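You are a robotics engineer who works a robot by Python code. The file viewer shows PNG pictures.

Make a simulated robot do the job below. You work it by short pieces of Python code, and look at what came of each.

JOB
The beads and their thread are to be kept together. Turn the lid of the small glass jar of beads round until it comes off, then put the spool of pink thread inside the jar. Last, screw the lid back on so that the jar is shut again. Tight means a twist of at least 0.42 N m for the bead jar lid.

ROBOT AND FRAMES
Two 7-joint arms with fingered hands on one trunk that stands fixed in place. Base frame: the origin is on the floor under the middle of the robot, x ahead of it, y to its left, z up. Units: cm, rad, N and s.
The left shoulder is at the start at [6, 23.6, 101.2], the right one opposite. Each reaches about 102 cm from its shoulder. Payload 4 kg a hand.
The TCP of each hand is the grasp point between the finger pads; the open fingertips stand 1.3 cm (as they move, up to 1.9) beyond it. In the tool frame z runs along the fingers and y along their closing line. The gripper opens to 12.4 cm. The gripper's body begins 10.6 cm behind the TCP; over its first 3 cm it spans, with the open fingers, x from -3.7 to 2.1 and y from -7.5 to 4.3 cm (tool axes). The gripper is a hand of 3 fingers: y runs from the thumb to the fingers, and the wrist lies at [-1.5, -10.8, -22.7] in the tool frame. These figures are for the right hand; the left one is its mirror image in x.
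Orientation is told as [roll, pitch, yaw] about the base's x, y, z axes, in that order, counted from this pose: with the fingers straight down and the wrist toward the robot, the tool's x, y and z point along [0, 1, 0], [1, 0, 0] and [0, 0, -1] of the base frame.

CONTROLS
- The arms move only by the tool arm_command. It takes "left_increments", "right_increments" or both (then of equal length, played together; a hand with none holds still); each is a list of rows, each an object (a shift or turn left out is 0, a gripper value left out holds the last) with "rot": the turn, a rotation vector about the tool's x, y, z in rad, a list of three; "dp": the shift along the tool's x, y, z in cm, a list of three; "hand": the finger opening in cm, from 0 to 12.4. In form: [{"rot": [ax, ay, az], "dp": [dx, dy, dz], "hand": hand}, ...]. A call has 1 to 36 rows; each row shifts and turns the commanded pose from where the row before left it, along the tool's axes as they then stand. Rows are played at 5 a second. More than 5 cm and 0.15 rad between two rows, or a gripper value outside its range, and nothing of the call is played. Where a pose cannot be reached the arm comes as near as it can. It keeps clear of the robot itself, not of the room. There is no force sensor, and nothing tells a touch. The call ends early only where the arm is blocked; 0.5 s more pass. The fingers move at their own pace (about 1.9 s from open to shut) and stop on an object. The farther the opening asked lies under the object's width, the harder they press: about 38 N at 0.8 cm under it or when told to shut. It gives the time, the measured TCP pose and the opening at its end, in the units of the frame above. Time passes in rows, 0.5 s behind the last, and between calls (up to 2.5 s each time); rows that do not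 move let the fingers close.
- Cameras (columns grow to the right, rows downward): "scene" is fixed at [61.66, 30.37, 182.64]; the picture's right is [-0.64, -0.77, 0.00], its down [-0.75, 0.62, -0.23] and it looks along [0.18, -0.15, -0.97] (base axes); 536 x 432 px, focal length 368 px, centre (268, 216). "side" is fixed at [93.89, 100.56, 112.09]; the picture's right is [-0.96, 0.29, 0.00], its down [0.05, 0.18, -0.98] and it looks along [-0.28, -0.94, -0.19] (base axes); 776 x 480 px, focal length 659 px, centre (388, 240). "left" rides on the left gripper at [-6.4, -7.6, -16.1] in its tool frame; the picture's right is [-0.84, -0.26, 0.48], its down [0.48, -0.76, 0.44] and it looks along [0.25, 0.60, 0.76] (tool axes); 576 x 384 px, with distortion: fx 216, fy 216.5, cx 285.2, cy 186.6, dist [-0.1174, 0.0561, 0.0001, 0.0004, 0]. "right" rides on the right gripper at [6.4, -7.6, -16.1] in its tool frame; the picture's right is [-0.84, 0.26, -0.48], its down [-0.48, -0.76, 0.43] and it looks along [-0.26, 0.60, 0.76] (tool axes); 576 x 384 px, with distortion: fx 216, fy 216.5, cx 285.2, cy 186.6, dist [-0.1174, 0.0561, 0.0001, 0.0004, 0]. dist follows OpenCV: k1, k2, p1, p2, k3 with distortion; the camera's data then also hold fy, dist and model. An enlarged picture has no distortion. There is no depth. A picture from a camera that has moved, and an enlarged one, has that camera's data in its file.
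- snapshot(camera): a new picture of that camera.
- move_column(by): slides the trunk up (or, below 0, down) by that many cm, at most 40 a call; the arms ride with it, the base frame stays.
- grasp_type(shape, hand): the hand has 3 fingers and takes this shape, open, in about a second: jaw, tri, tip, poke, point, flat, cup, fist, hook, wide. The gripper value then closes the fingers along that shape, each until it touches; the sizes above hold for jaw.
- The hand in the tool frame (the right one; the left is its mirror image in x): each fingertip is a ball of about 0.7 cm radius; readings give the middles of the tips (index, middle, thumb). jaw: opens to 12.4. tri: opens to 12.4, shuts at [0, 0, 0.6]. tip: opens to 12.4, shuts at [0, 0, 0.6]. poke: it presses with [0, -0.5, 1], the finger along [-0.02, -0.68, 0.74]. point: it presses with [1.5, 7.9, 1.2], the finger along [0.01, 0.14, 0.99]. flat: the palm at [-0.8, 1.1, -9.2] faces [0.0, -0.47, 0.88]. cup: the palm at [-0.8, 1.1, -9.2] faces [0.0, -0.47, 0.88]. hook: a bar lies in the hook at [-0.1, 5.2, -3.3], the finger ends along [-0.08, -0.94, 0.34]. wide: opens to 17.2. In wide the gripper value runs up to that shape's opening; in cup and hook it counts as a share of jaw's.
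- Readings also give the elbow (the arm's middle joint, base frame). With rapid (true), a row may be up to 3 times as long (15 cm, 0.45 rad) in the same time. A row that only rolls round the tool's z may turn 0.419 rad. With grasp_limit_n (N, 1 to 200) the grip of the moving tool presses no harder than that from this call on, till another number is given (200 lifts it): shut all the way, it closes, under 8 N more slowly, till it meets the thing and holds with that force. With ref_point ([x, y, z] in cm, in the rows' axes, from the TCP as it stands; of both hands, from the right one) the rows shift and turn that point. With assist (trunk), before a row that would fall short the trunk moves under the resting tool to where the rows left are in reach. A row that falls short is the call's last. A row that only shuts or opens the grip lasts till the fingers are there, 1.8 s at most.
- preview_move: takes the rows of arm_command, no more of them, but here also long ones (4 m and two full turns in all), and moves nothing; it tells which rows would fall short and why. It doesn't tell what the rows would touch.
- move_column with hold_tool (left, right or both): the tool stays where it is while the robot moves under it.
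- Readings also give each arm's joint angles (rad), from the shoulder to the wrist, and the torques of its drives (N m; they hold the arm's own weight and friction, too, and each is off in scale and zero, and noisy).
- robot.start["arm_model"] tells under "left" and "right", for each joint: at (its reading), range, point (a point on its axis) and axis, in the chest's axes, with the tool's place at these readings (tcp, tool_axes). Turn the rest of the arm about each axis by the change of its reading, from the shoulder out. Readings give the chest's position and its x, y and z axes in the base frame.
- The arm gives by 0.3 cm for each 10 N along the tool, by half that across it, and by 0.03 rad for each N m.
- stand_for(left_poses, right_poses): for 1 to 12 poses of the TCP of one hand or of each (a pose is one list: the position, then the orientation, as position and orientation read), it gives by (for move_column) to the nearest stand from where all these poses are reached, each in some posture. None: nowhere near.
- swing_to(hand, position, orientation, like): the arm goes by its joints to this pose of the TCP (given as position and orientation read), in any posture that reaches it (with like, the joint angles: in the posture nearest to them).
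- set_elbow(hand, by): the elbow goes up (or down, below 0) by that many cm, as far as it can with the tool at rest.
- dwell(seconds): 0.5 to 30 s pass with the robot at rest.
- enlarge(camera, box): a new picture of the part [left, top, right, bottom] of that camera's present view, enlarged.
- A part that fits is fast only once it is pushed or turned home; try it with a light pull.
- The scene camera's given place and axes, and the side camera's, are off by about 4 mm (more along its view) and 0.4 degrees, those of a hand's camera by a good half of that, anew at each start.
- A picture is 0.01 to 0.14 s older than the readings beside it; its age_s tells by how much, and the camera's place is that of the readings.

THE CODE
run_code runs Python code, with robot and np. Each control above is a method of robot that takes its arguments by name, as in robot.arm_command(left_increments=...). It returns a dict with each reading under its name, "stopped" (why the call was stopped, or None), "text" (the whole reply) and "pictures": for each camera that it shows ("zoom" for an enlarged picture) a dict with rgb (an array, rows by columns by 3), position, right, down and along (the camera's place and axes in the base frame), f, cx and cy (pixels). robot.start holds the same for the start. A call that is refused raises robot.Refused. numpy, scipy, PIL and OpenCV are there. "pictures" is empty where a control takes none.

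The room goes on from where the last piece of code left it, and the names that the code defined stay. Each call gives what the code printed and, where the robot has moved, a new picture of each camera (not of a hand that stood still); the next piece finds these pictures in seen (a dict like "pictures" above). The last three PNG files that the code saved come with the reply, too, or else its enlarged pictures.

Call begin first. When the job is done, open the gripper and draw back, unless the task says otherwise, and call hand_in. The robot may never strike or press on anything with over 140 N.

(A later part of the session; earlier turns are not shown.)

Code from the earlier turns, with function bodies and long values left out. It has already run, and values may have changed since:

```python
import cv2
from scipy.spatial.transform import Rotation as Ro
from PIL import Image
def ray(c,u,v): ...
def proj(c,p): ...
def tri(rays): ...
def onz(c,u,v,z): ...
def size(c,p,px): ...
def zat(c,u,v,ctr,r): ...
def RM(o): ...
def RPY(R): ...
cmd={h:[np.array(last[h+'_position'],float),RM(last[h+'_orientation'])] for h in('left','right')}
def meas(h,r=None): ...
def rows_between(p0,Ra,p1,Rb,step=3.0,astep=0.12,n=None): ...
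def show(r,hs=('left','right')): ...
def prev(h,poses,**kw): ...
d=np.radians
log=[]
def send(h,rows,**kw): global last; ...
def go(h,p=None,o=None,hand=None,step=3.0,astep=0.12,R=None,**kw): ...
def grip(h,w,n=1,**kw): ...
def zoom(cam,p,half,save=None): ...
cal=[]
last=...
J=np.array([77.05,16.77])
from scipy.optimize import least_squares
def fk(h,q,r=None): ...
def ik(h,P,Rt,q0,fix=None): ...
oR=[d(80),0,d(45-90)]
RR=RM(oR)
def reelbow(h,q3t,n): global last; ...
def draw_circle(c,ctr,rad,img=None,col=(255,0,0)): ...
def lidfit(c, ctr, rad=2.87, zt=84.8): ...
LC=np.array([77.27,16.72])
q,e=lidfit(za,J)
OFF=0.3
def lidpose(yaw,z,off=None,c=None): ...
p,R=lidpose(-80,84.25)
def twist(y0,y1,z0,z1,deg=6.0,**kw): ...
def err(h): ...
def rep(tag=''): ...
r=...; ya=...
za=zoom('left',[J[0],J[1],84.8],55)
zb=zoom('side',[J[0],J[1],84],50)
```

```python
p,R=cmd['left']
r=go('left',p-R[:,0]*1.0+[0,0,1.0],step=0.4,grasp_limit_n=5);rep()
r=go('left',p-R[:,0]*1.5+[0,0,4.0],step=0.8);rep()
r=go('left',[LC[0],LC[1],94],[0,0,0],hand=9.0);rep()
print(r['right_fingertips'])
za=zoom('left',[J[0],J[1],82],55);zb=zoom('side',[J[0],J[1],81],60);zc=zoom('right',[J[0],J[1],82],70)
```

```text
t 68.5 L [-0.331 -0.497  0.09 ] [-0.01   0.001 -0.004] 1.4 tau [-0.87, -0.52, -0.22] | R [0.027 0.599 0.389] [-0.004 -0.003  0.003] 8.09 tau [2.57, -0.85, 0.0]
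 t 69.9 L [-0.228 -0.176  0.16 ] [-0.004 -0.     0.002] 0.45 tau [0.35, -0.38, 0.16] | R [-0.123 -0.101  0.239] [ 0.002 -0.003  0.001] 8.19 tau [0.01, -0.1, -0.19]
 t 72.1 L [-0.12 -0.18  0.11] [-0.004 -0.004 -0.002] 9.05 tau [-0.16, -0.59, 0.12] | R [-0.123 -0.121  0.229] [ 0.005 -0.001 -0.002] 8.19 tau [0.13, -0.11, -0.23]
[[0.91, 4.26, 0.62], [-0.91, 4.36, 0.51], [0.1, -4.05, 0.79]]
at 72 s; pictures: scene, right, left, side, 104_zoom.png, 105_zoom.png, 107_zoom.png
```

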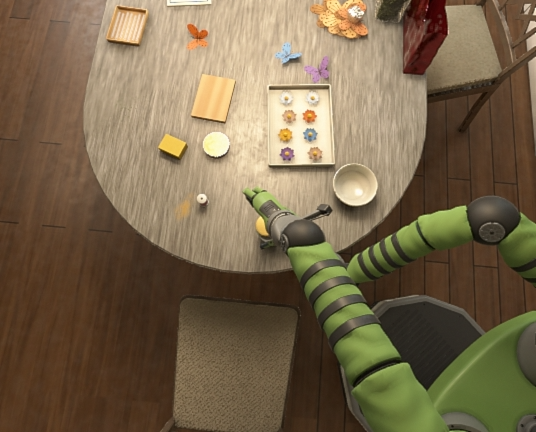

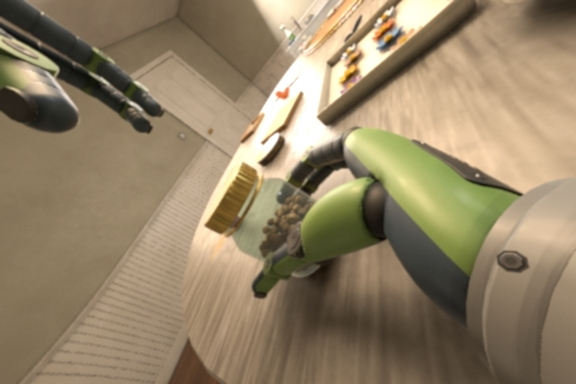

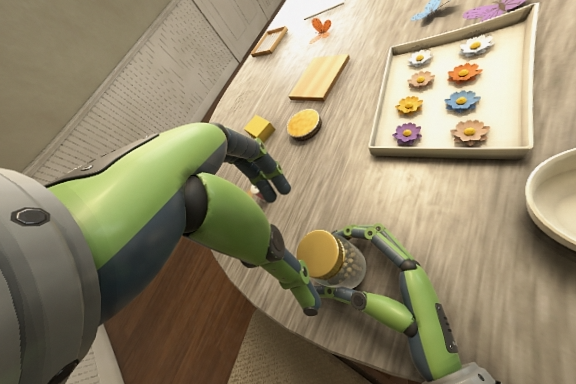

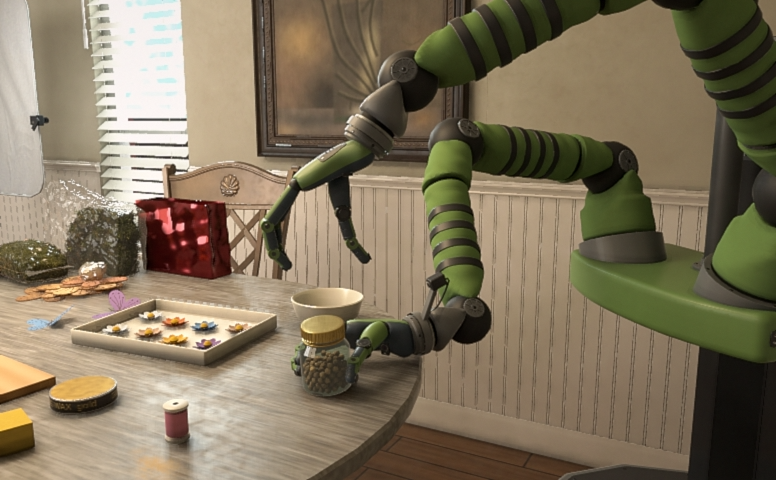

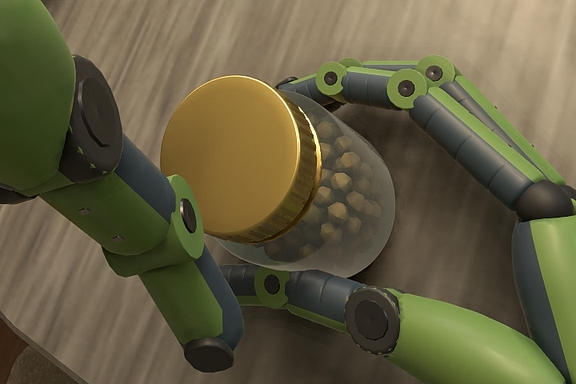

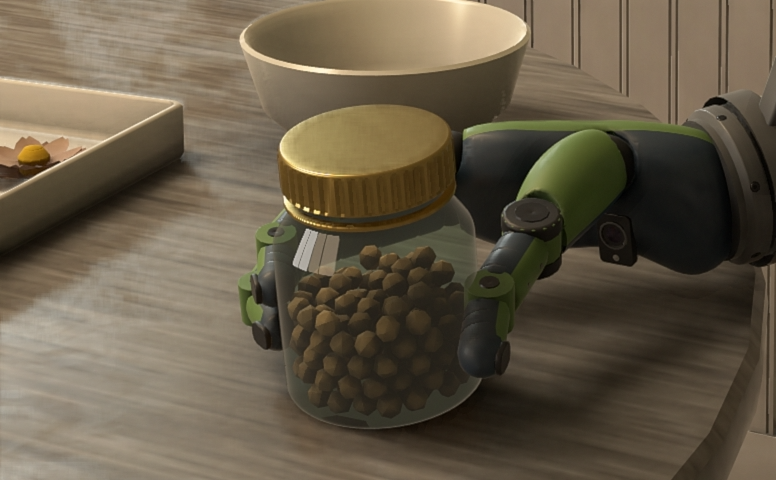

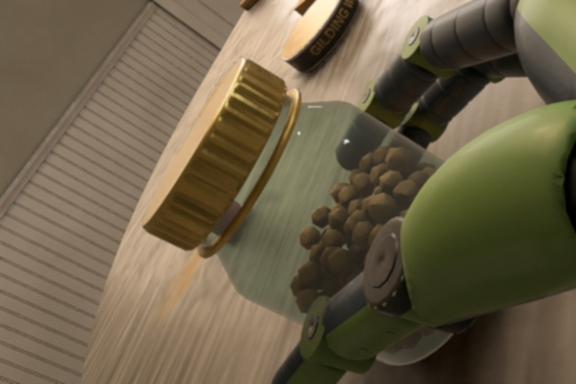

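```python
for r in log[-12:]:
    print(r['t'],np.degrees(r['left_orientation'][2]).round(1),r['left_fingertips'],r['left_gripper_width'],r['right_fingertips'],r['left_joint torques'],r['right_joint torques'])
r=grip('right',0.0,4,grasp_limit_n=8);rep()
r=grip('right',0.0,4,grasp_limit_n=2);rep()
r=grip('right',8.6,3);rep()
r=grip('right',10.0,3);rep()
za=zoom('left',[J[0],J[1],82],55);zb=zoom('side',[J[0],J[1],81],60);zc=zoom('right',[J[0],J[1],82],70)
```

```text
57.7 -80.1 [[-0.78, 5.16, 0.53], [0.89, 5.17, 0.5], [0.03, -5.26, 0.31]] 8.89 [[0.74, 4.11, 0.48], [-0.91, 4.33, 0.59], [0.09, -4.36, 0.79]] [-8.51, -26.98, 8.25, -4.73, 0.68, -0.2, 0.11] [-8.29, -25.34, 9.01, -3.15, -0.68, -0.47, 0.03]
59.9 -80.1 [[-0.76, 3.3, 0.53], [0.94, 3.41, 0.57], [-0.01, -4.34, 0.61]] 6.17 [[0.74, 4.11, 0.48], [-0.91, 4.33, 0.59], [0.0, -4.15, 0.81]] [-8.61, -25.56, 7.39, -5.2, 0.47, -0.04, 0.05] [-7.86, -26.18, 8.86, -3.54, -0.73, -0.79, 0.05]
60.7 -80.1 [[-0.76, 3.3, 0.53], [0.94, 3.41, 0.57], [0.07, -4.0, 0.7]] 5.9 [[0.74, 4.11, 0.48], [-0.91, 4.33, 0.59], [0.0, -4.3, 0.8]] [-8.22, -24.48, 7.09, -4.47, 0.39, -0.33, 0.03] [-8.01, -25.87, 8.97, -3.56, -0.59, -0.73, 0.02]
61.4 -80.2 [[-0.88, 3.32, 0.49], [0.94, 3.41, 0.57], [0.12, -3.76, 0.85]] 5.79 [[0.74, 4.11, 0.48], [-0.91, 4.33, 0.59], [0.0, -4.3, 0.8]] [-8.63, -24.19, 7.15, -4.57, 0.43, -0.49, -0.02] [-8.14, -25.87, 9.12, -3.32, -0.69, -0.66, 0.05]
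62.3 -77.3 [[-0.82, 3.17, 0.39], [0.9, 3.44, 0.57], [0.23, -3.73, 0.76]] 5.74 [[0.84, 4.1, 0.6], [-0.91, 4.33, 0.59], [0.0, -4.3, 0.8]] [-9.04, -24.32, 7.91, -4.34, 0.69, -0.7, 0.14] [-8.46, -26.14, 9.39, -2.78, -0.87, -0.52, 0.07]
63.0 -74.7 [[-0.82, 3.17, 0.39], [0.9, 3.44, 0.57], [0.19, -3.79, 0.7]] 5.73 [[0.72, 4.2, 0.58], [-0.9, 4.41, 0.58], [-0.14, -4.22, 0.83]] [-8.42, -24.59, 6.98, -5.04, 0.46, -0.75, 0.31] [-8.3, -25.89, 9.12, -2.56, -0.74, -0.59, 0.07]
64.0 -70.8 [[-0.96, 3.01, 0.51], [0.9, 3.44, 0.57], [-0.07, -3.77, 0.85]] 5.64 [[0.88, 4.23, 0.63], [-0.9, 4.41, 0.58], [-0.14, -4.22, 0.83]] [-7.37, -23.32, 6.4, -5.73, 0.28, -1.21, 0.19] [-8.22, -24.59, 8.65, -2.21, -0.11, -0.82, 0.02]
65.1 -63.4 [[-0.92, 2.9, 0.45], [0.9, 3.45, 0.62], [0.16, -3.83, 0.66]] 5.61 [[0.88, 4.23, 0.63], [-0.9, 4.41, 0.58], [-0.14, -4.22, 0.83]] [-5.95, -22.34, 4.74, -6.47, -0.25, -1.86, 0.25] [-7.55, -24.46, 8.27, -1.93, -0.05, -0.64, 0.07]
66.8 -51.1 [[-0.56, 0.27, 0.01], [0.79, 1.83, 0.51], [-0.64, -0.8, 0.87]] 1.21 [[0.77, 4.21, 0.63], [-0.9, 4.29, 0.54], [0.29, -4.12, 0.85]] [3.1, -23.03, -2.38, -9.75, -2.64, -0.86, -0.6] [-1.87, -21.43, 2.75, 1.33, 2.26, -1.22, -0.02]
68.5 -50.2 [[-0.78, 0.77, 0.29], [0.86, 1.6, 0.58], [-0.18, -1.44, 0.81]] 1.4 [[0.89, 4.16, 0.58], [-0.9, 4.29, 0.54], [0.09, -4.08, 0.78]] [-4.22, -27.47, 4.8, -8.5, -0.87, -0.52, -0.22] [-0.53, -21.8, 1.61, -2.06, 2.57, -0.85, 0.0]
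69.9 -49.9 [[-0.7, 0.4, 0.39], [0.88, 0.47, 0.37], [-0.08, -1.11, 0.78]] 0.45 [[0.91, 4.26, 0.62], [-0.91, 4.36, 0.51], [0.1, -4.05, 0.79]] [-8.56, -24.46, 7.64, -6.26, 0.35, -0.38, 0.16] [-6.37, -23.43, 7.53, -2.4, 0.01, -0.1, -0.19]
72.1 -0.1 [[-0.83, 5.18, 0.53], [0.89, 5.17, 0.57], [0.05, -5.3, 0.37]] 9.05 [[0.91, 4.26, 0.62], [-0.91, 4.36, 0.51], [0.1, -4.05, 0.79]] [-7.97, -20.1, 2.52, -8.88, -0.16, -0.59, 0.12] [-6.73, -23.92, 7.2, -2.42, 0.13, -0.11, -0.23]
 t 73.2 L [-0.08 -0.22  0.09] [-0.003 -0.006 -0.004] 9.05 tau [-0.12, -0.59, 0.11] | R [-0.043 -0.121  0.089] [ 0.004 -0.003 -0.001] 8.08 tau [-0.41, -0.1, -0.16]
 t 74.3 L [-0.08 -0.2   0.09] [-0.003 -0.006 -0.004] 9.05 tau [-0.09, -0.62, 0.11] | R [-0.093  0.039 -0.011] [0.001 0.001 0.001] 8.12 tau [-1.02, -0.71, 0.05]
 t 75.6 L [-0.09 -0.19  0.09] [-0.003 -0.004 -0.004] 9.05 tau [-0.09, -0.62, 0.11] | R [-0.093  0.069  0.029] [0.001 0.001 0.001] 8.54 tau [-0.73, -0.89, 0.03]
 t 77.0 L [-0.08 -0.2   0.09] [-0.003 -0.004 -0.004] 9.05 tau [-0.09, -0.57, 0.09] | R [-0.073  0.049  0.019] [0.001 0.001 0.001] 9.75 tau [-0.84, -0.73, 0.04]
at 77 s; pictures: scene, right, side, 114_zoom.png, 115_zoom.png, 117_zoom.png
```

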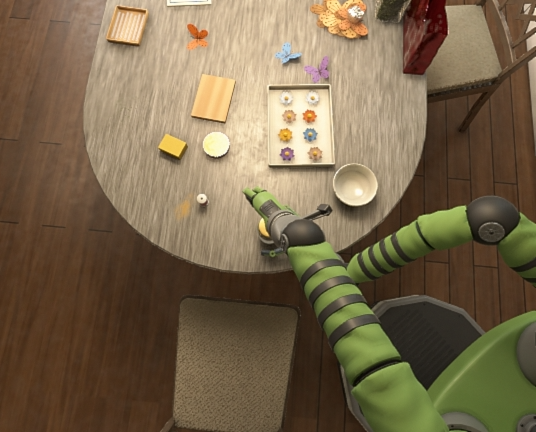

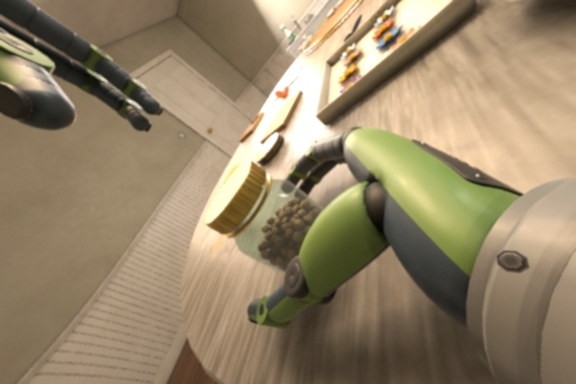

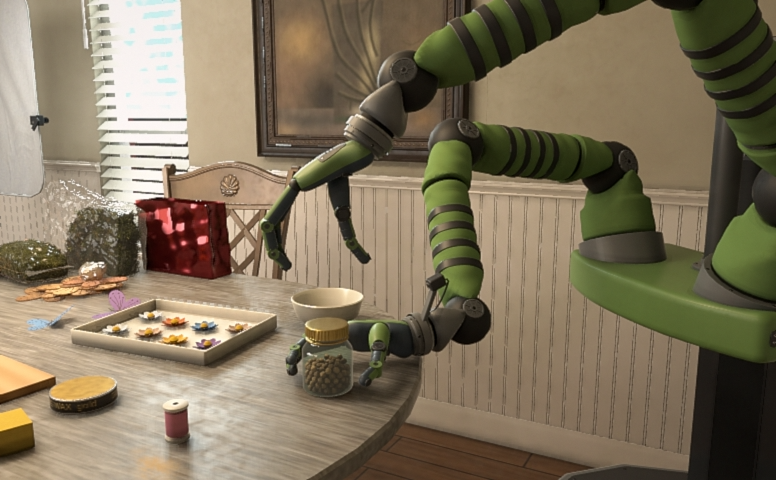

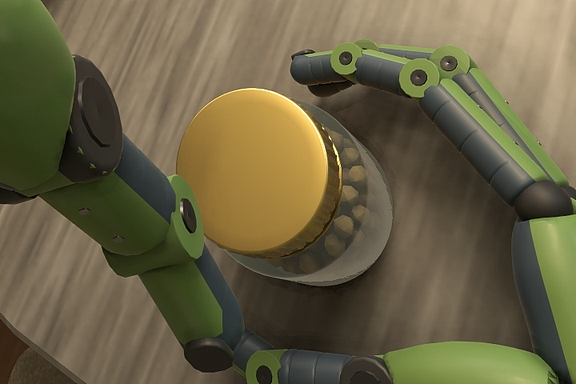

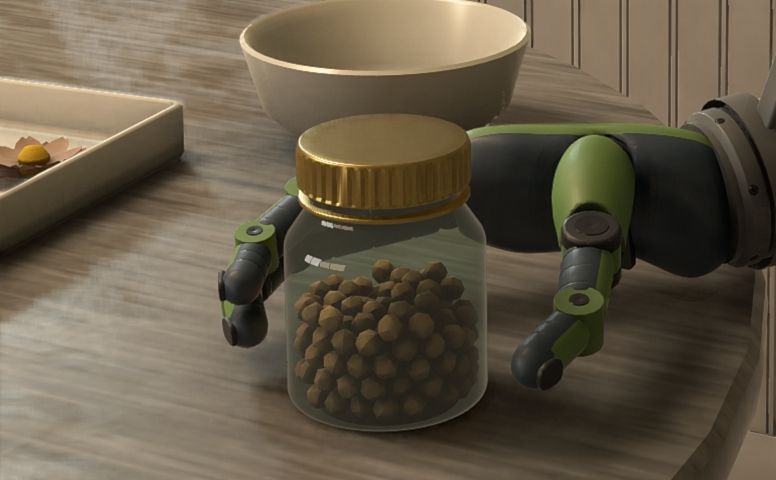

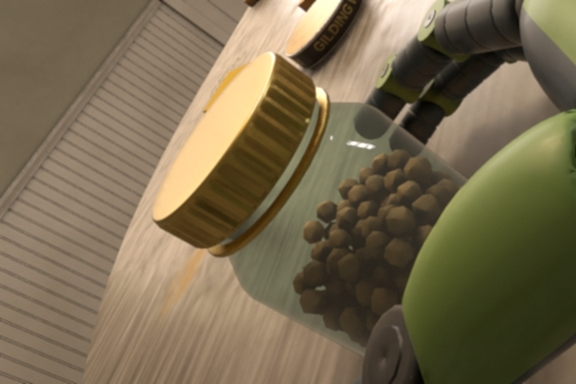

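```python
q,e=lidfit(za,J);p,R=meas('left');print(q,e, 'corr',q-(R@np.array([0.27,0.17,0]))[:2])
r=grip('right',12.4,2,grasp_limit_n=200);print(r['right_fingertips'])
PR=np.array([J[0],J[1],79.2])+RR[:,2]*4.0-RR[:,1]*1.0
print(PR)
r=go('right',PR,oR,step=0.7);rep()
r=grip('right',10.5,2);print(r['right_fingertips'])
za=zoom('left',[J[0],J[1],80],60);zb=zoom('side',[J[0],J[1],81],75)
im=draw_circle(za,[J[0],J[1],79.2],3.38);im=draw_circle(za,[J[0],J[1],84.8],2.87,im,(0,0,255))
Image.fromarray(im).save('a.png');Image.fromarray(zb['rgb']).save('b.png')
```

```text
[77.228 17.004] 0.016420042202426544 corr [77.057 16.735]
[[0.9, 6.94, 0.51], [-0.88, 6.86, 0.45], [0.04, -6.95, 0.19]]
[79.128 20.263 78.505]
 t 84.0 L [-0.09 -0.19  0.09] [-0.003 -0.006 -0.004] 9.05 tau [-0.05, -0.57, 0.1] | R [0.042 0.037 0.085] [0.001 0.001 0.001] 11.69 tau [-0.82, -0.66, -0.02]
[[0.76, 5.88, 0.55], [-0.87, 5.99, 0.48], [0.02, -6.02, 0.42]]
at 85 s; pictures: scene, right, side, a.png, b.png
```

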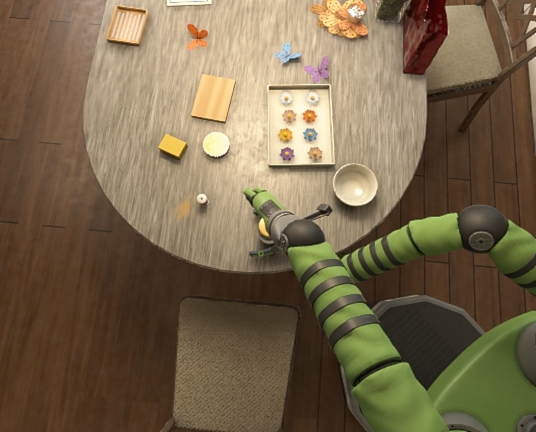

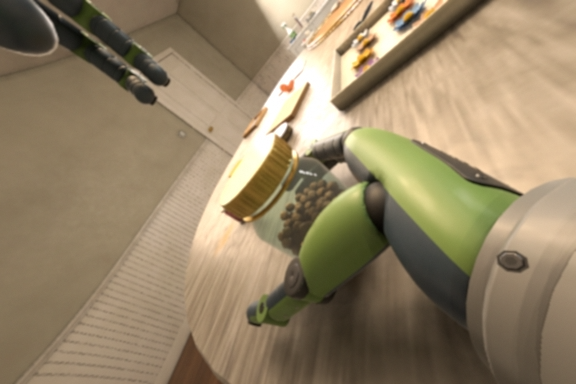

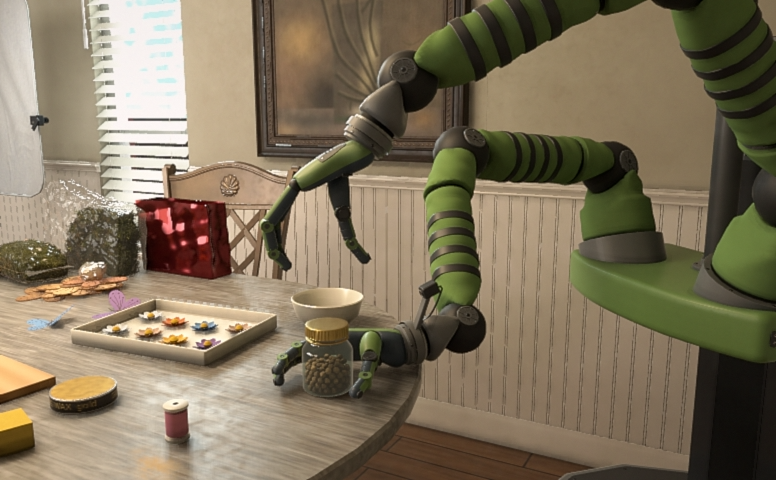

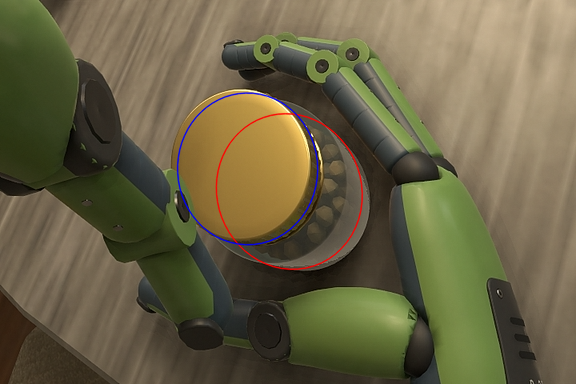

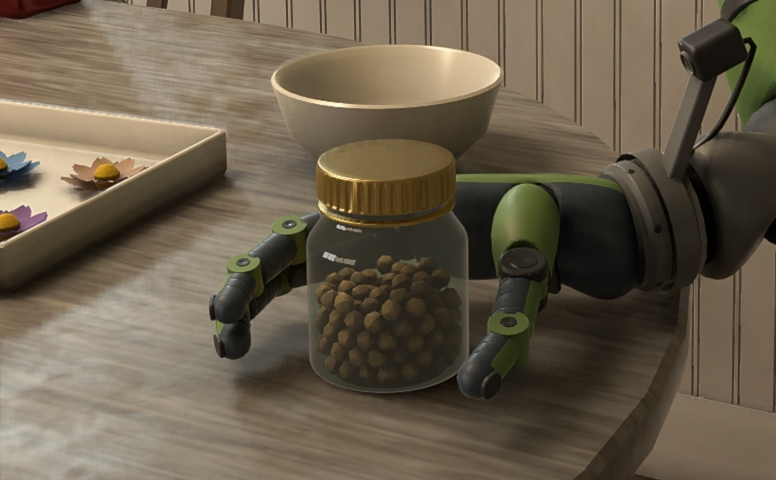

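```python
PR=np.array([J[0],J[1],79.25])+RR[:,2]*4.9-RR[:,1]*1.35
r=go('right',PR,oR,step=0.4);rep()
r=grip('right',0.0,6,grasp_limit_n=5);print(r['right_fingertips']);rep()
r=grip('right',0.0,6,grasp_limit_n=15);print(r['right_fingertips']);rep()
r=grip('right',0.0,6,grasp_limit_n=200);print(r['right_fingertips']);rep()
za=zoom('left',[J[0],J[1],80],60);zb=zoom('side',[J[0],J[1],81],60);zc=zoom('right',[J[0],J[1],82],80)
im=draw_circle(za,[J[0],J[1],79.2],3.38);im=draw_circle(za,[J[0],J[1],84.8],2.87,im,(0,0,255))
Image.fromarray(im).save('a.png');Image.fromarray(zb['rgb']).save('b.png');Image.fromarray(zc['rgb']).save('c.png')
```

```text
t 86.2 L [-0.08 -0.18  0.08] [-0.003 -0.006 -0.004] 9.05 tau [-0.04, -0.61, 0.09] | R [-0.078 -0.027  0.011] [0.001 0.001 0.001] 10.54 tau [-0.78, -0.65, 0.0]
[[0.81, 5.44, 0.48], [-0.9, 2.76, 0.46], [0.0, -5.1, 0.44]]
 t 88.8 L [-0.09 -0.18  0.09] [-0.003 -0.006 -0.004] 9.05 tau [-0.08, -0.57, 0.1] | R [-0.098 -0.017  0.031] [ 0.002 -0.001  0.001] 8.02 tau [-0.76, -0.85, 0.0]
[[0.77, 4.83, 0.57], [-0.91, 2.36, 0.42], [0.07, -4.39, 0.84]]
 t 90.1 L [-0.08 -0.2   0.08] [-0.003 -0.004 -0.004] 9.05 tau [-0.1, -0.57, 0.11] | R [-0.058 -0.067  0.041] [ 0.002 -0.001  0.001] 7.57 tau [-1.05, -0.49, 0.05]
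[[0.69, 3.99, 0.23], [-0.97, 2.12, 0.15], [-0.07, -3.44, 0.99]]
 t 91.4 L [-0.09 -0.19  0.08] [-0.003 -0.006 -0.004] 9.05 tau [-0.05, -0.6, 0.1] | R [-0.128 -0.067  0.011] [0.001 0.002 0.001] 7.27 tau [-0.61, -0.4, -0.06]
at 91 s; pictures: scene, right, side, a.png, b.png, c.png
```

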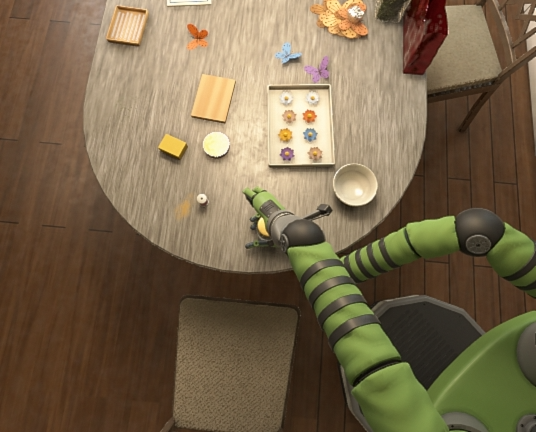

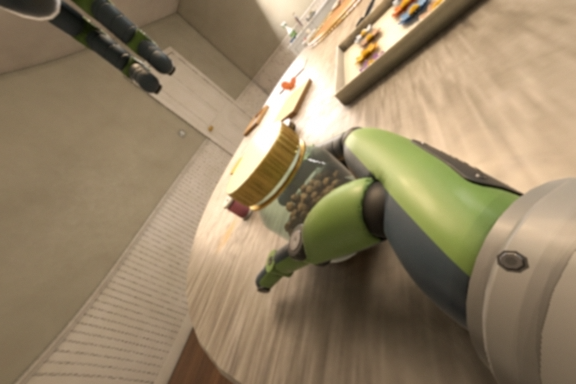

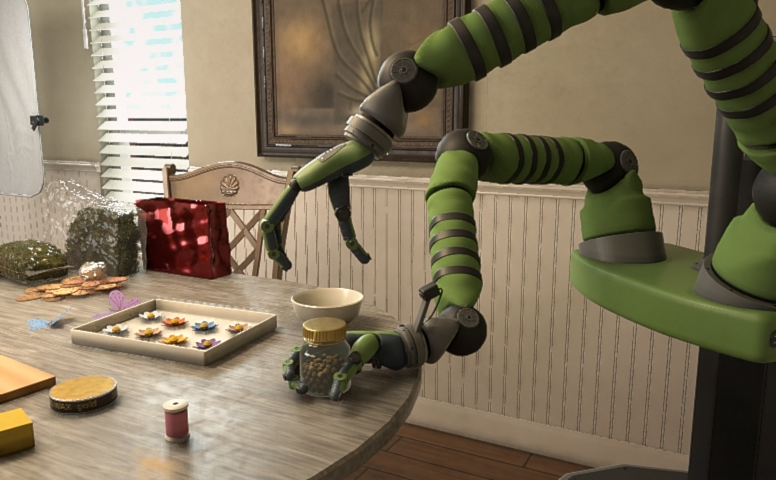

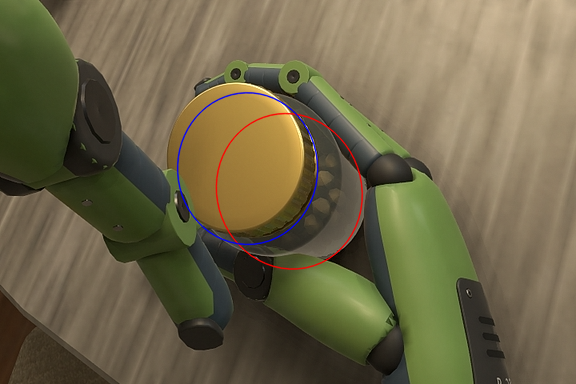

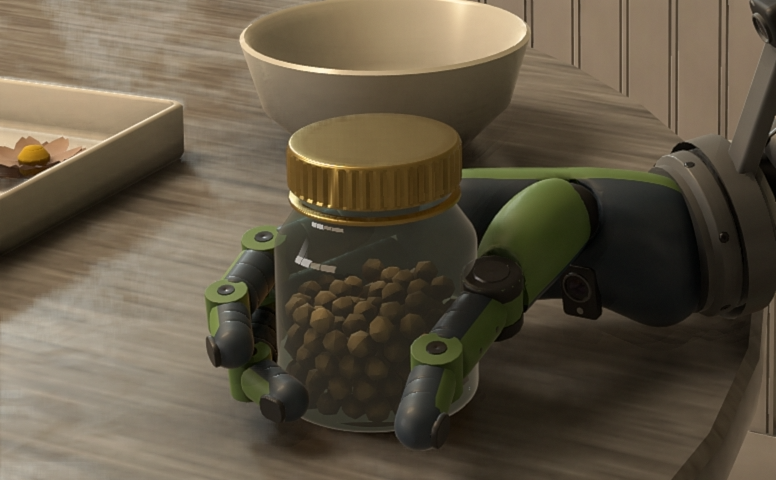

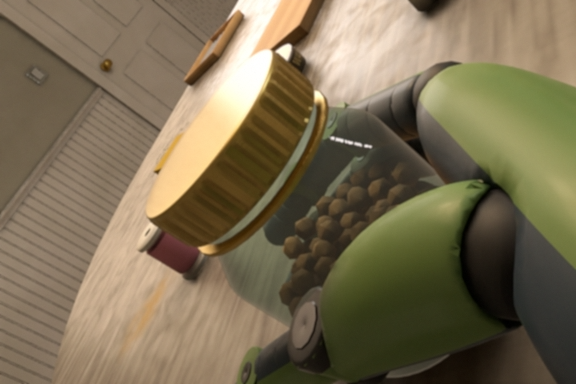

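```python
LBI=np.array([0.27,0.17,0])
def lidmeas(guess,zt=84.8):
    za=zoom('left',[guess[0],guess[1],zt],50)
    q,e=lidfit(za,guess,zt=zt);p,R=meas('left');q2=q-(R@LBI)[:2]
    print('lid',q2,'resid',round(e,3),'rel to tcp',q2-p[:2],'=> cmd',cmd['left'][0][:2]+q2-p[:2])
    return q2,cmd['left'][0][:2]+q2-p[:2],draw_circle(za,[q[0],q[1],zt],2.87)
r=go('left',[77.5,16.7,90],[0,0,d(30)],hand=12.4,grasp_limit_n=200);r=grip('left',12.4,3)
print(r['right_fingertips'],r['left_fingertips']);rep()
q2,c2,im=lidmeas([77.5,16.8]);Image.fromarray(im).save('a.png')
```

```text
[[0.69, 4.15, 0.4], [-0.86, 2.33, 0.42], [-0.17, -3.41, 1.02]] [[-0.83, 6.93, 0.53], [0.91, 6.96, 0.53], [-0.04, -6.92, 0.2]]
 t 94.5 L [-0.2  -0.12  0.1 ] [-0.004  0.001 -0.002] 11.69 tau [-0.37, -0.35, 0.1] | R [-0.108 -0.077  0.021] [0.001 0.002 0.001] 7.25 tau [-0.53, -0.35, -0.07]
lid [77.512 16.849] resid 0.008 rel to tcp [0.212 0.269] => cmd [77.712 16.969]
at 95 s; pictures: scene, left, side, a.png
```

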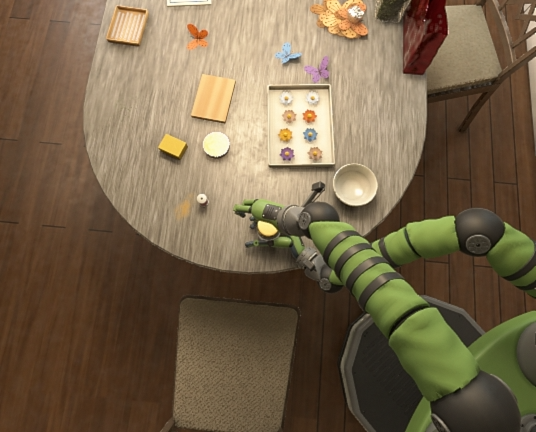

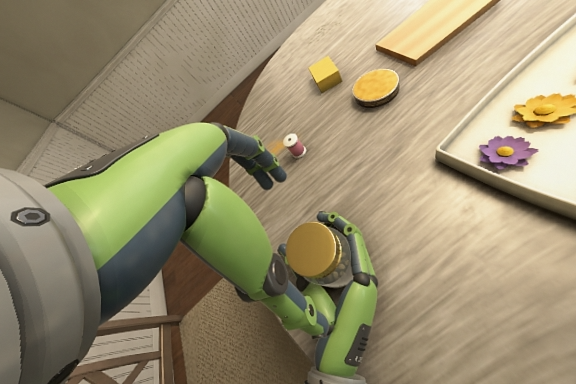

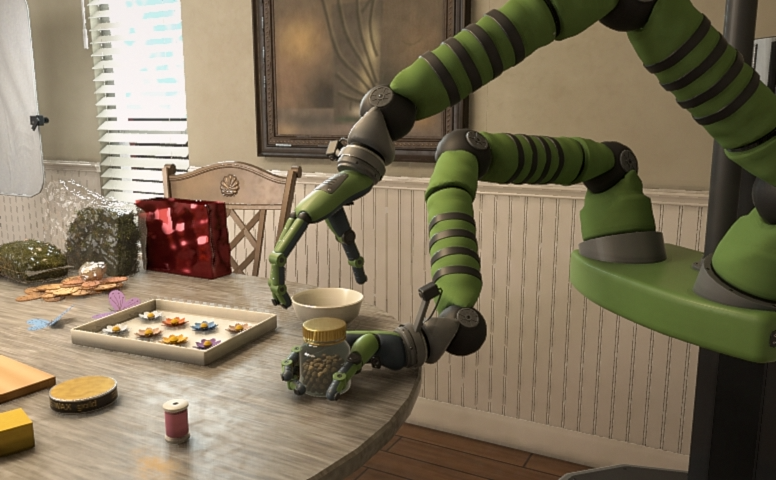

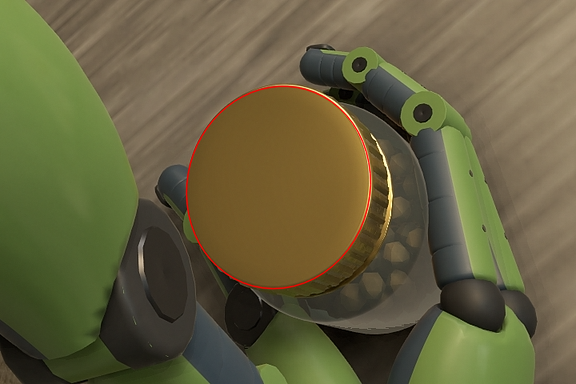

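```python
LC=np.array([77.69,16.95]);OFF=0.15
p,R=lidpose(30,87);r=go('left',p,R=R,hand=8.6,step=0.8)
p,R=lidpose(30,84.15);r=go('left',p,R=R,step=0.7);rep();print(r['left_fingertips'])
r=grip('left',0.0,2,grasp_limit_n=7);print(r['left_fingertips']);rep()
r=grip('left',4.6,4,grasp_limit_n=200);print(r['left_fingertips']);rep()
za=zoom('left',[77.5,16.8,84.8],55);zb=zoom('side',[77.5,16.8,84],45);zc=zoom('right',[77.5,16.8,84],60)
```

```text
t 99.4 L [-0.04  -0.055  0.21 ] [-0.004  0.001 -0.002] 8.52 tau [-0.34, -0.26, 0.12] | R [-0.108 -0.077  0.011] [0.001 0.002 0.001] 7.25 tau [-0.51, -0.43, -0.06]
[[-0.79, 4.96, 0.52], [0.93, 4.96, 0.53], [0.0, -5.14, 0.34]]
[[-0.78, 3.24, 0.47], [0.9, 3.26, 0.52], [-0.02, -4.45, 0.6]]
 t 101.2 L [-0.05  -0.065  0.26 ] [-0.004  0.001 -0.002] 6.3 tau [-0.13, -0.08, 0.02] | R [-0.108 -0.077  0.011] [ 0.003  0.002 -0.003] 7.25 tau [-0.64, -0.5, -0.06]
[[-1.02, 3.26, 0.46], [0.92, 3.24, 0.49], [-0.01, -3.89, 0.72]]
 t 102.4 L [-0.12  -0.085  0.34 ] [-0.006  0.004  0.007] 5.76 tau [-0.42, -0.33, -0.08] | R [-0.088 -0.097  0.011] [ 0.005  0.001 -0.006] 7.25 tau [-0.93, -0.39, -0.1]
at 102 s; pictures: scene, left, side, 146_zoom.png, 147_zoom.png, 149_zoom.png
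```

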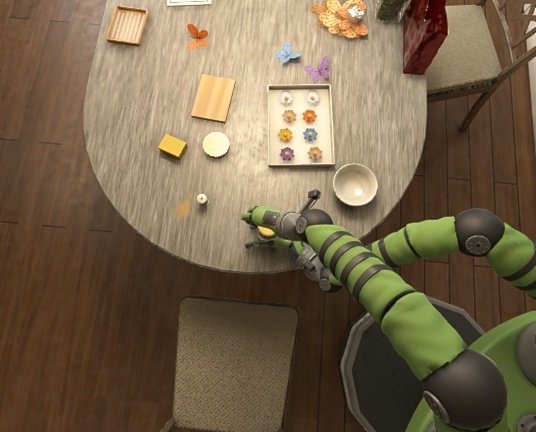

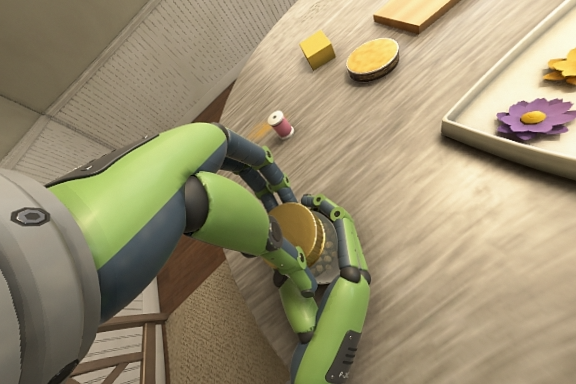

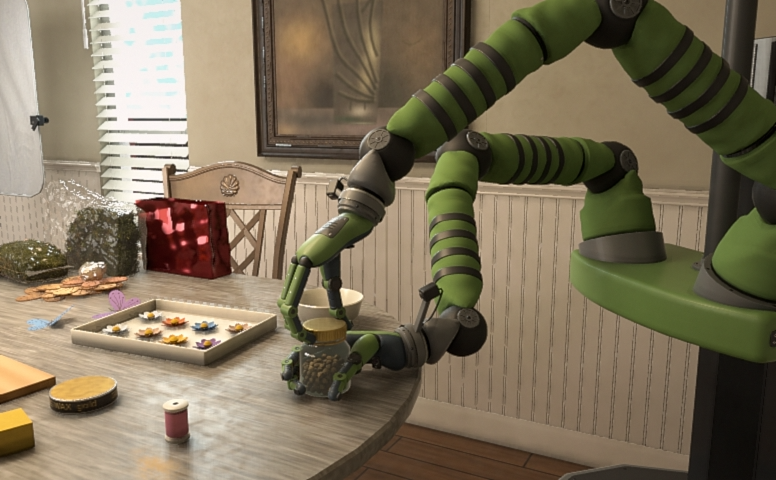

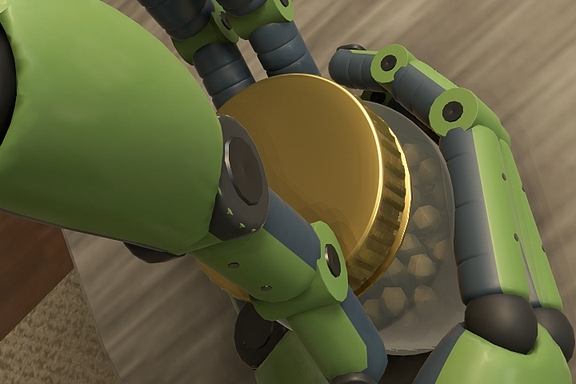

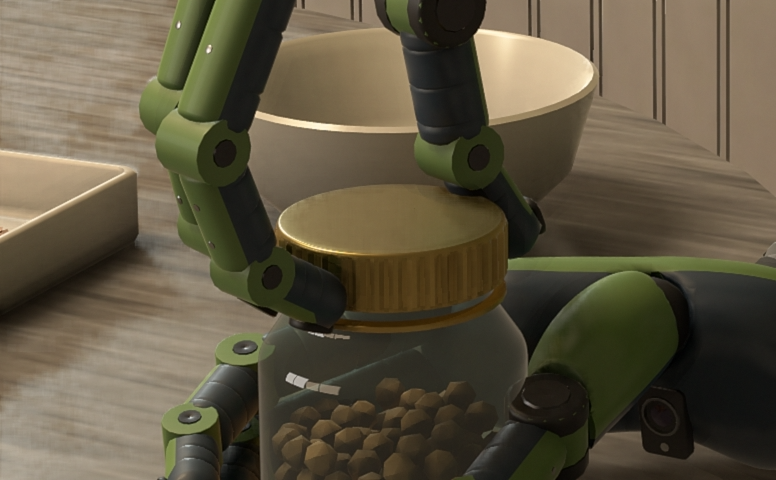

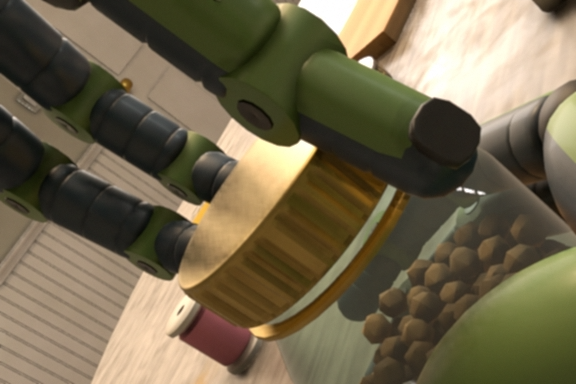

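```python
def lat():
    f=np.array(last['left_fingertips']);return (f[1,1]-f[0,1])*6.5/3.6
def step_twist(y0,ys,z0,dz_per_deg=0,deg=2,lim=0.6,wmin=5.4):
    ya=y0;z=z0
    for y in ys:
        z1=z+dz_per_deg*(y-ya)
        r=twist(ya,y,z,z1,deg=deg);ya=y;z=z1
        eL,eR=err('left'),err('right')
        print(y,'L',eL[0],'yaw',round(eL[1][2],3),'| R',eR[0],'yaw',round(eR[1][2],3),'w',r['left_gripper_width'],r['right_gripper_width'],'lat',round(lat(),2),r['left_fingertips'],r['left_joint torques'][4:])
        if abs(lat())>lim or r['left_gripper_width']<wmin: print('halt');break
    return ya,z
ya,zl=step_twist(30,[33,36,39,42,45,48],84.15)
za=zoom('left',[77.5,16.8,84.8],55);zb=zoom('side',[77.5,16.8,84],45);zc=zoom('right',[77.5,16.8,84],60)
```

```text
33 L [-0.114 -0.158  0.33 ] yaw 0.003 | R [-0.078 -0.047  0.011] yaw -0.002 w 7.03 7.25 lat -0.04 [[-1.02, 3.26, 0.46], [0.92, 3.24, 0.49], [0.09, -3.86, 0.78]] [-0.2, 0.03, 0.04]
36 L [-0.099 -0.172  0.35 ] yaw -0.01 | R [-0.098 -0.027  0.001] yaw 0.001 w 5.7 7.25 lat 0.33 [[-1.01, 3.06, 0.44], [0.92, 3.24, 0.49], [0.16, -3.92, 0.66]] [-0.16, 0.27, 0.2]
39 L [-0.073 -0.186  0.31 ] yaw -0.014 | R [-0.098  0.083  0.001] yaw 0.01 w 6.94 7.23 lat 0.23 [[-0.93, 3.11, 0.54], [0.92, 3.24, 0.49], [0.2, -3.88, 0.78]] [0.04, 0.98, 0.29]
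42 L [-0.019 -0.25   0.49 ] yaw -0.023 | R [-0.118  0.083  0.001] yaw 0.011 w 5.46 7.22 lat 0.4 [[-0.93, 3.11, 0.54], [0.97, 3.33, 0.56], [0.0, -4.05, 0.58]] [-0.13, 0.98, 0.29]
45 L [ 0.016 -0.244  0.52 ] yaw -0.025 | R [-0.228  0.033  0.051] yaw 0.016 w 5.46 7.17 lat 0.54 [[-0.86, 3.03, 0.47], [0.97, 3.33, 0.56], [0.01, -3.91, 0.75]] [-0.06, 1.15, 0.4]
48 L [-0.13  -0.349  0.73 ] yaw -0.02 | R [-0.268 -0.007  0.071] yaw 0.005 w 5.37 7.16 lat 0.61 [[-0.8, 2.83, 0.46], [0.86, 3.17, 0.52], [-0.36, -3.8, 0.8]] [-0.1, 2.13, -0.03]
halt
at 107 s; pictures: scene, left, side, 158_zoom.png, 159_zoom.png, 161_zoom.png
```

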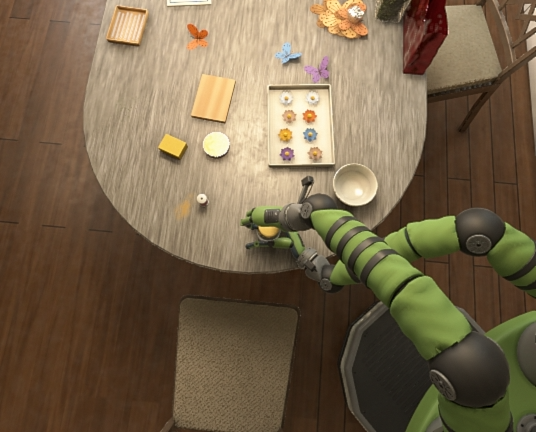

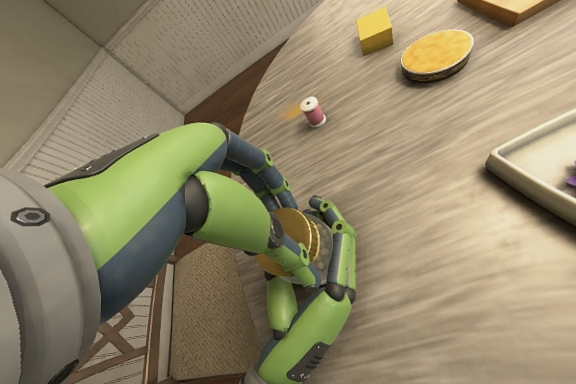

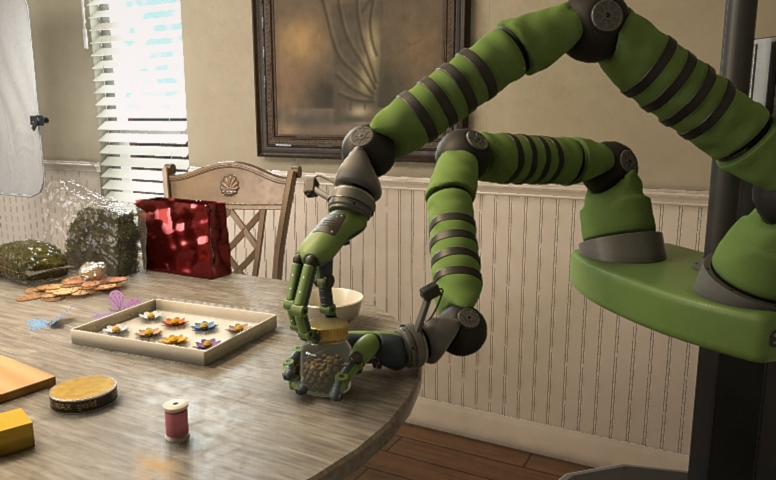

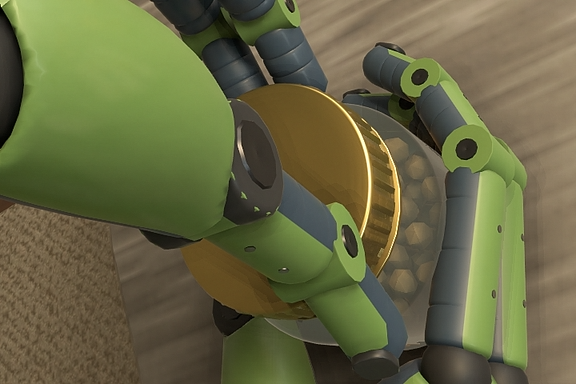

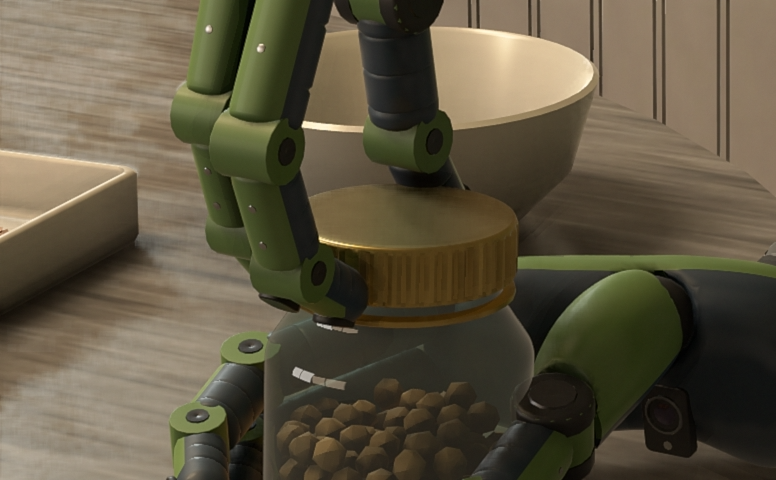

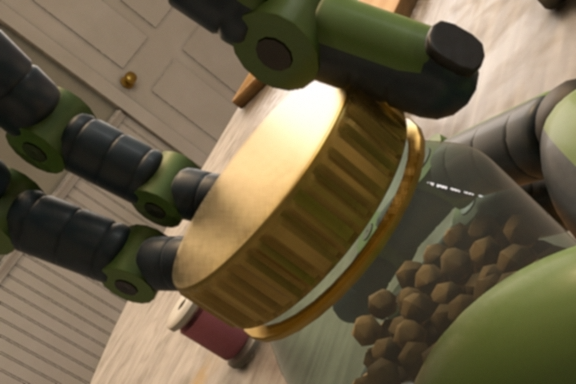

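```python
r=twist(48,42,84.15,84.15,deg=3)
r=grip('left',8.8,3);rep()
p,R=lidpose(42,90);r=go('left',p,R=R,step=1.5);rep()
TILT=14.0;OFF=0.6
def lidpose(yaw,z,off=None,c=None,tilt=None):
    off=OFF if off is None else off;c=LC if c is None else c;tilt=TILT if tilt is None else tilt
    R=RM([0,-d(tilt),d(yaw)]);u=np.array([np.cos(d(yaw)),np.sin(d(yaw)),0])
    return np.array([c[0],c[1],z])-u*off,R
r=go('left',[LC[0],LC[1],90],[0,0,d(-85)],hand=12.4);rep()
q2,c2,im=lidmeas([77.5,16.8]);Image.fromarray(im).save('a.png')
print(last['right_fingertips'])
zb=zoom('side',[77.5,16.8,81],60);Image.fromarray(zb['rgb']).save('b.png')
```

```text
t 110.3 L [-0.289 -0.03   0.12 ] [-0.003  0.001  0.001] 8.95 tau [-0.37, -0.13, 0.1] | R [-0.018  0.033  0.051] [0.002 0.002 0.   ] 7.21 tau [-0.58, -0.55, -0.05]
 t 111.6 L [-0.209  0.04   0.05 ] [-0.003  0.001  0.001] 8.85 tau [-0.34, -0.05, 0.05] | R [-0.018  0.033  0.041] [0.001 0.003 0.   ] 7.21 tau [-0.45, -0.49, -0.08]
 t 115.9 L [-0.15  0.05  0.22] [-0.005 -0.004  0.004] 11.82 tau [0.61, -0.01, 0.14] | R [-0.038  0.063  0.041] [0.001 0.004 0.   ] 7.21 tau [-0.64, -0.33, -0.03]
lid [77.521 16.736] resid 0.019 rel to tcp [-0.019 -0.264] => cmd [77.671 16.686]
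[[0.71, 4.19, 0.46], [-0.84, 2.24, 0.36], [-0.14, -2.88, 1.13]]
at 116 s; pictures: scene, left, side, a.png, b.png
```

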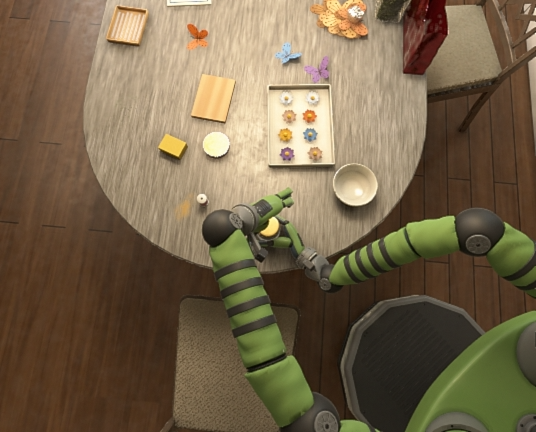

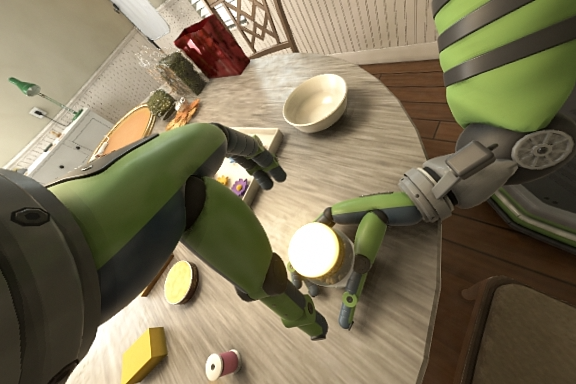

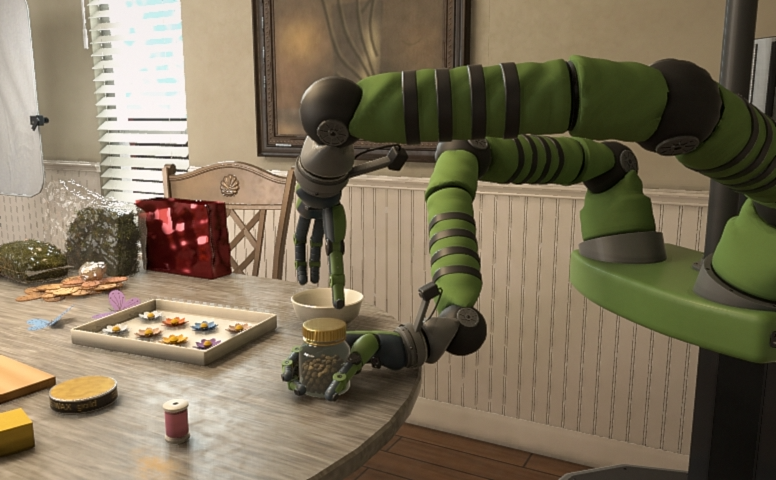

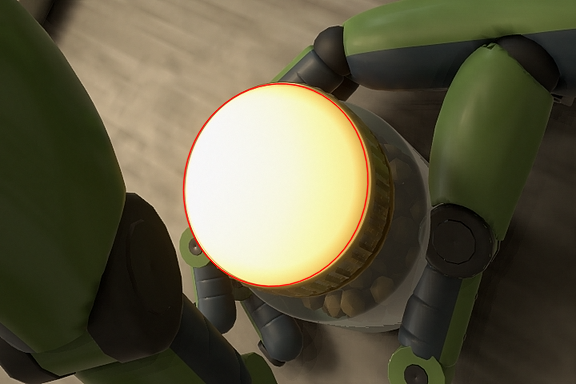

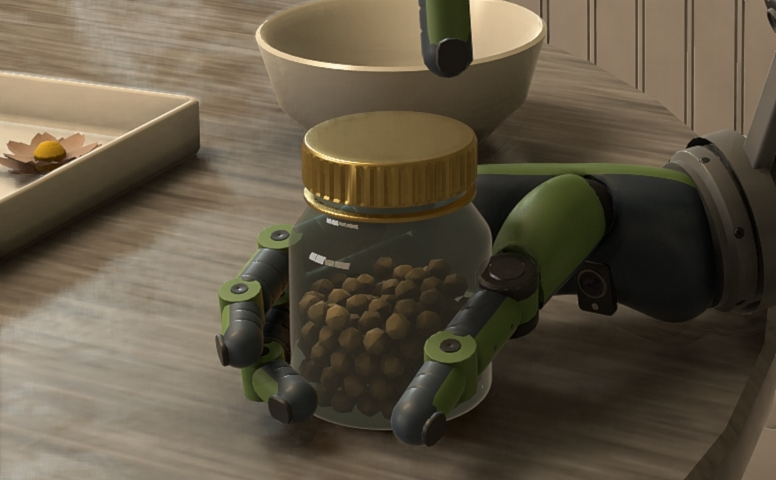

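```python
LC=np.array([77.66,16.72])
p,R=lidpose(-82,88);r=go('left',p,R=R,hand=9.2,step=1);rep()
p,R=lidpose(-82,83.35);r=go('left',p,R=R,step=0.7);rep();print(r['left_fingertips'])
r=grip('left',0.0,2,grasp_limit_n=7);print(r['left_fingertips']);rep()
za=zoom('left',[77.5,16.8,84.8],55);zb=zoom('side',[77.5,16.8,84],45);zc=zoom('right',[77.5,16.8,84],80)
```

```text
t 117.1 L [-0.246  0.096  0.13 ] [ 0.    -0.006  0.008] 9.42 tau [0.94, -0.15, 0.06] | R [-0.038  0.053  0.031] [0.001 0.004 0.   ] 7.21 tau [-0.57, -0.41, -0.03]
 t 119.4 L [-0.166  0.206  0.22 ] [ 0.    -0.006  0.008] 9.19 tau [0.81, -0.12, 0.15] | R [-0.038  0.063  0.031] [0.001 0.004 0.   ] 7.21 tau [-0.53, -0.32, -0.08]
[[-0.83, 5.14, 0.51], [0.95, 5.27, 0.54], [0.09, -5.42, 0.46]]
[[-0.82, 3.53, 0.46], [0.91, 3.52, 0.5], [0.01, -4.52, 0.57]]
 t 121.4 L [-0.196 -0.144  0.29 ] [-0.002 -0.006  0.007] 6.55 tau [0.83, -0.04, 0.09] | R [-0.028  0.073  0.031] [0.001 0.007 0.001] 7.21 tau [-0.66, -0.31, -0.05]
at 121 s; pictures: scene, left, side, 175_zoom.png, 176_zoom.png, 178_zoom.png
```

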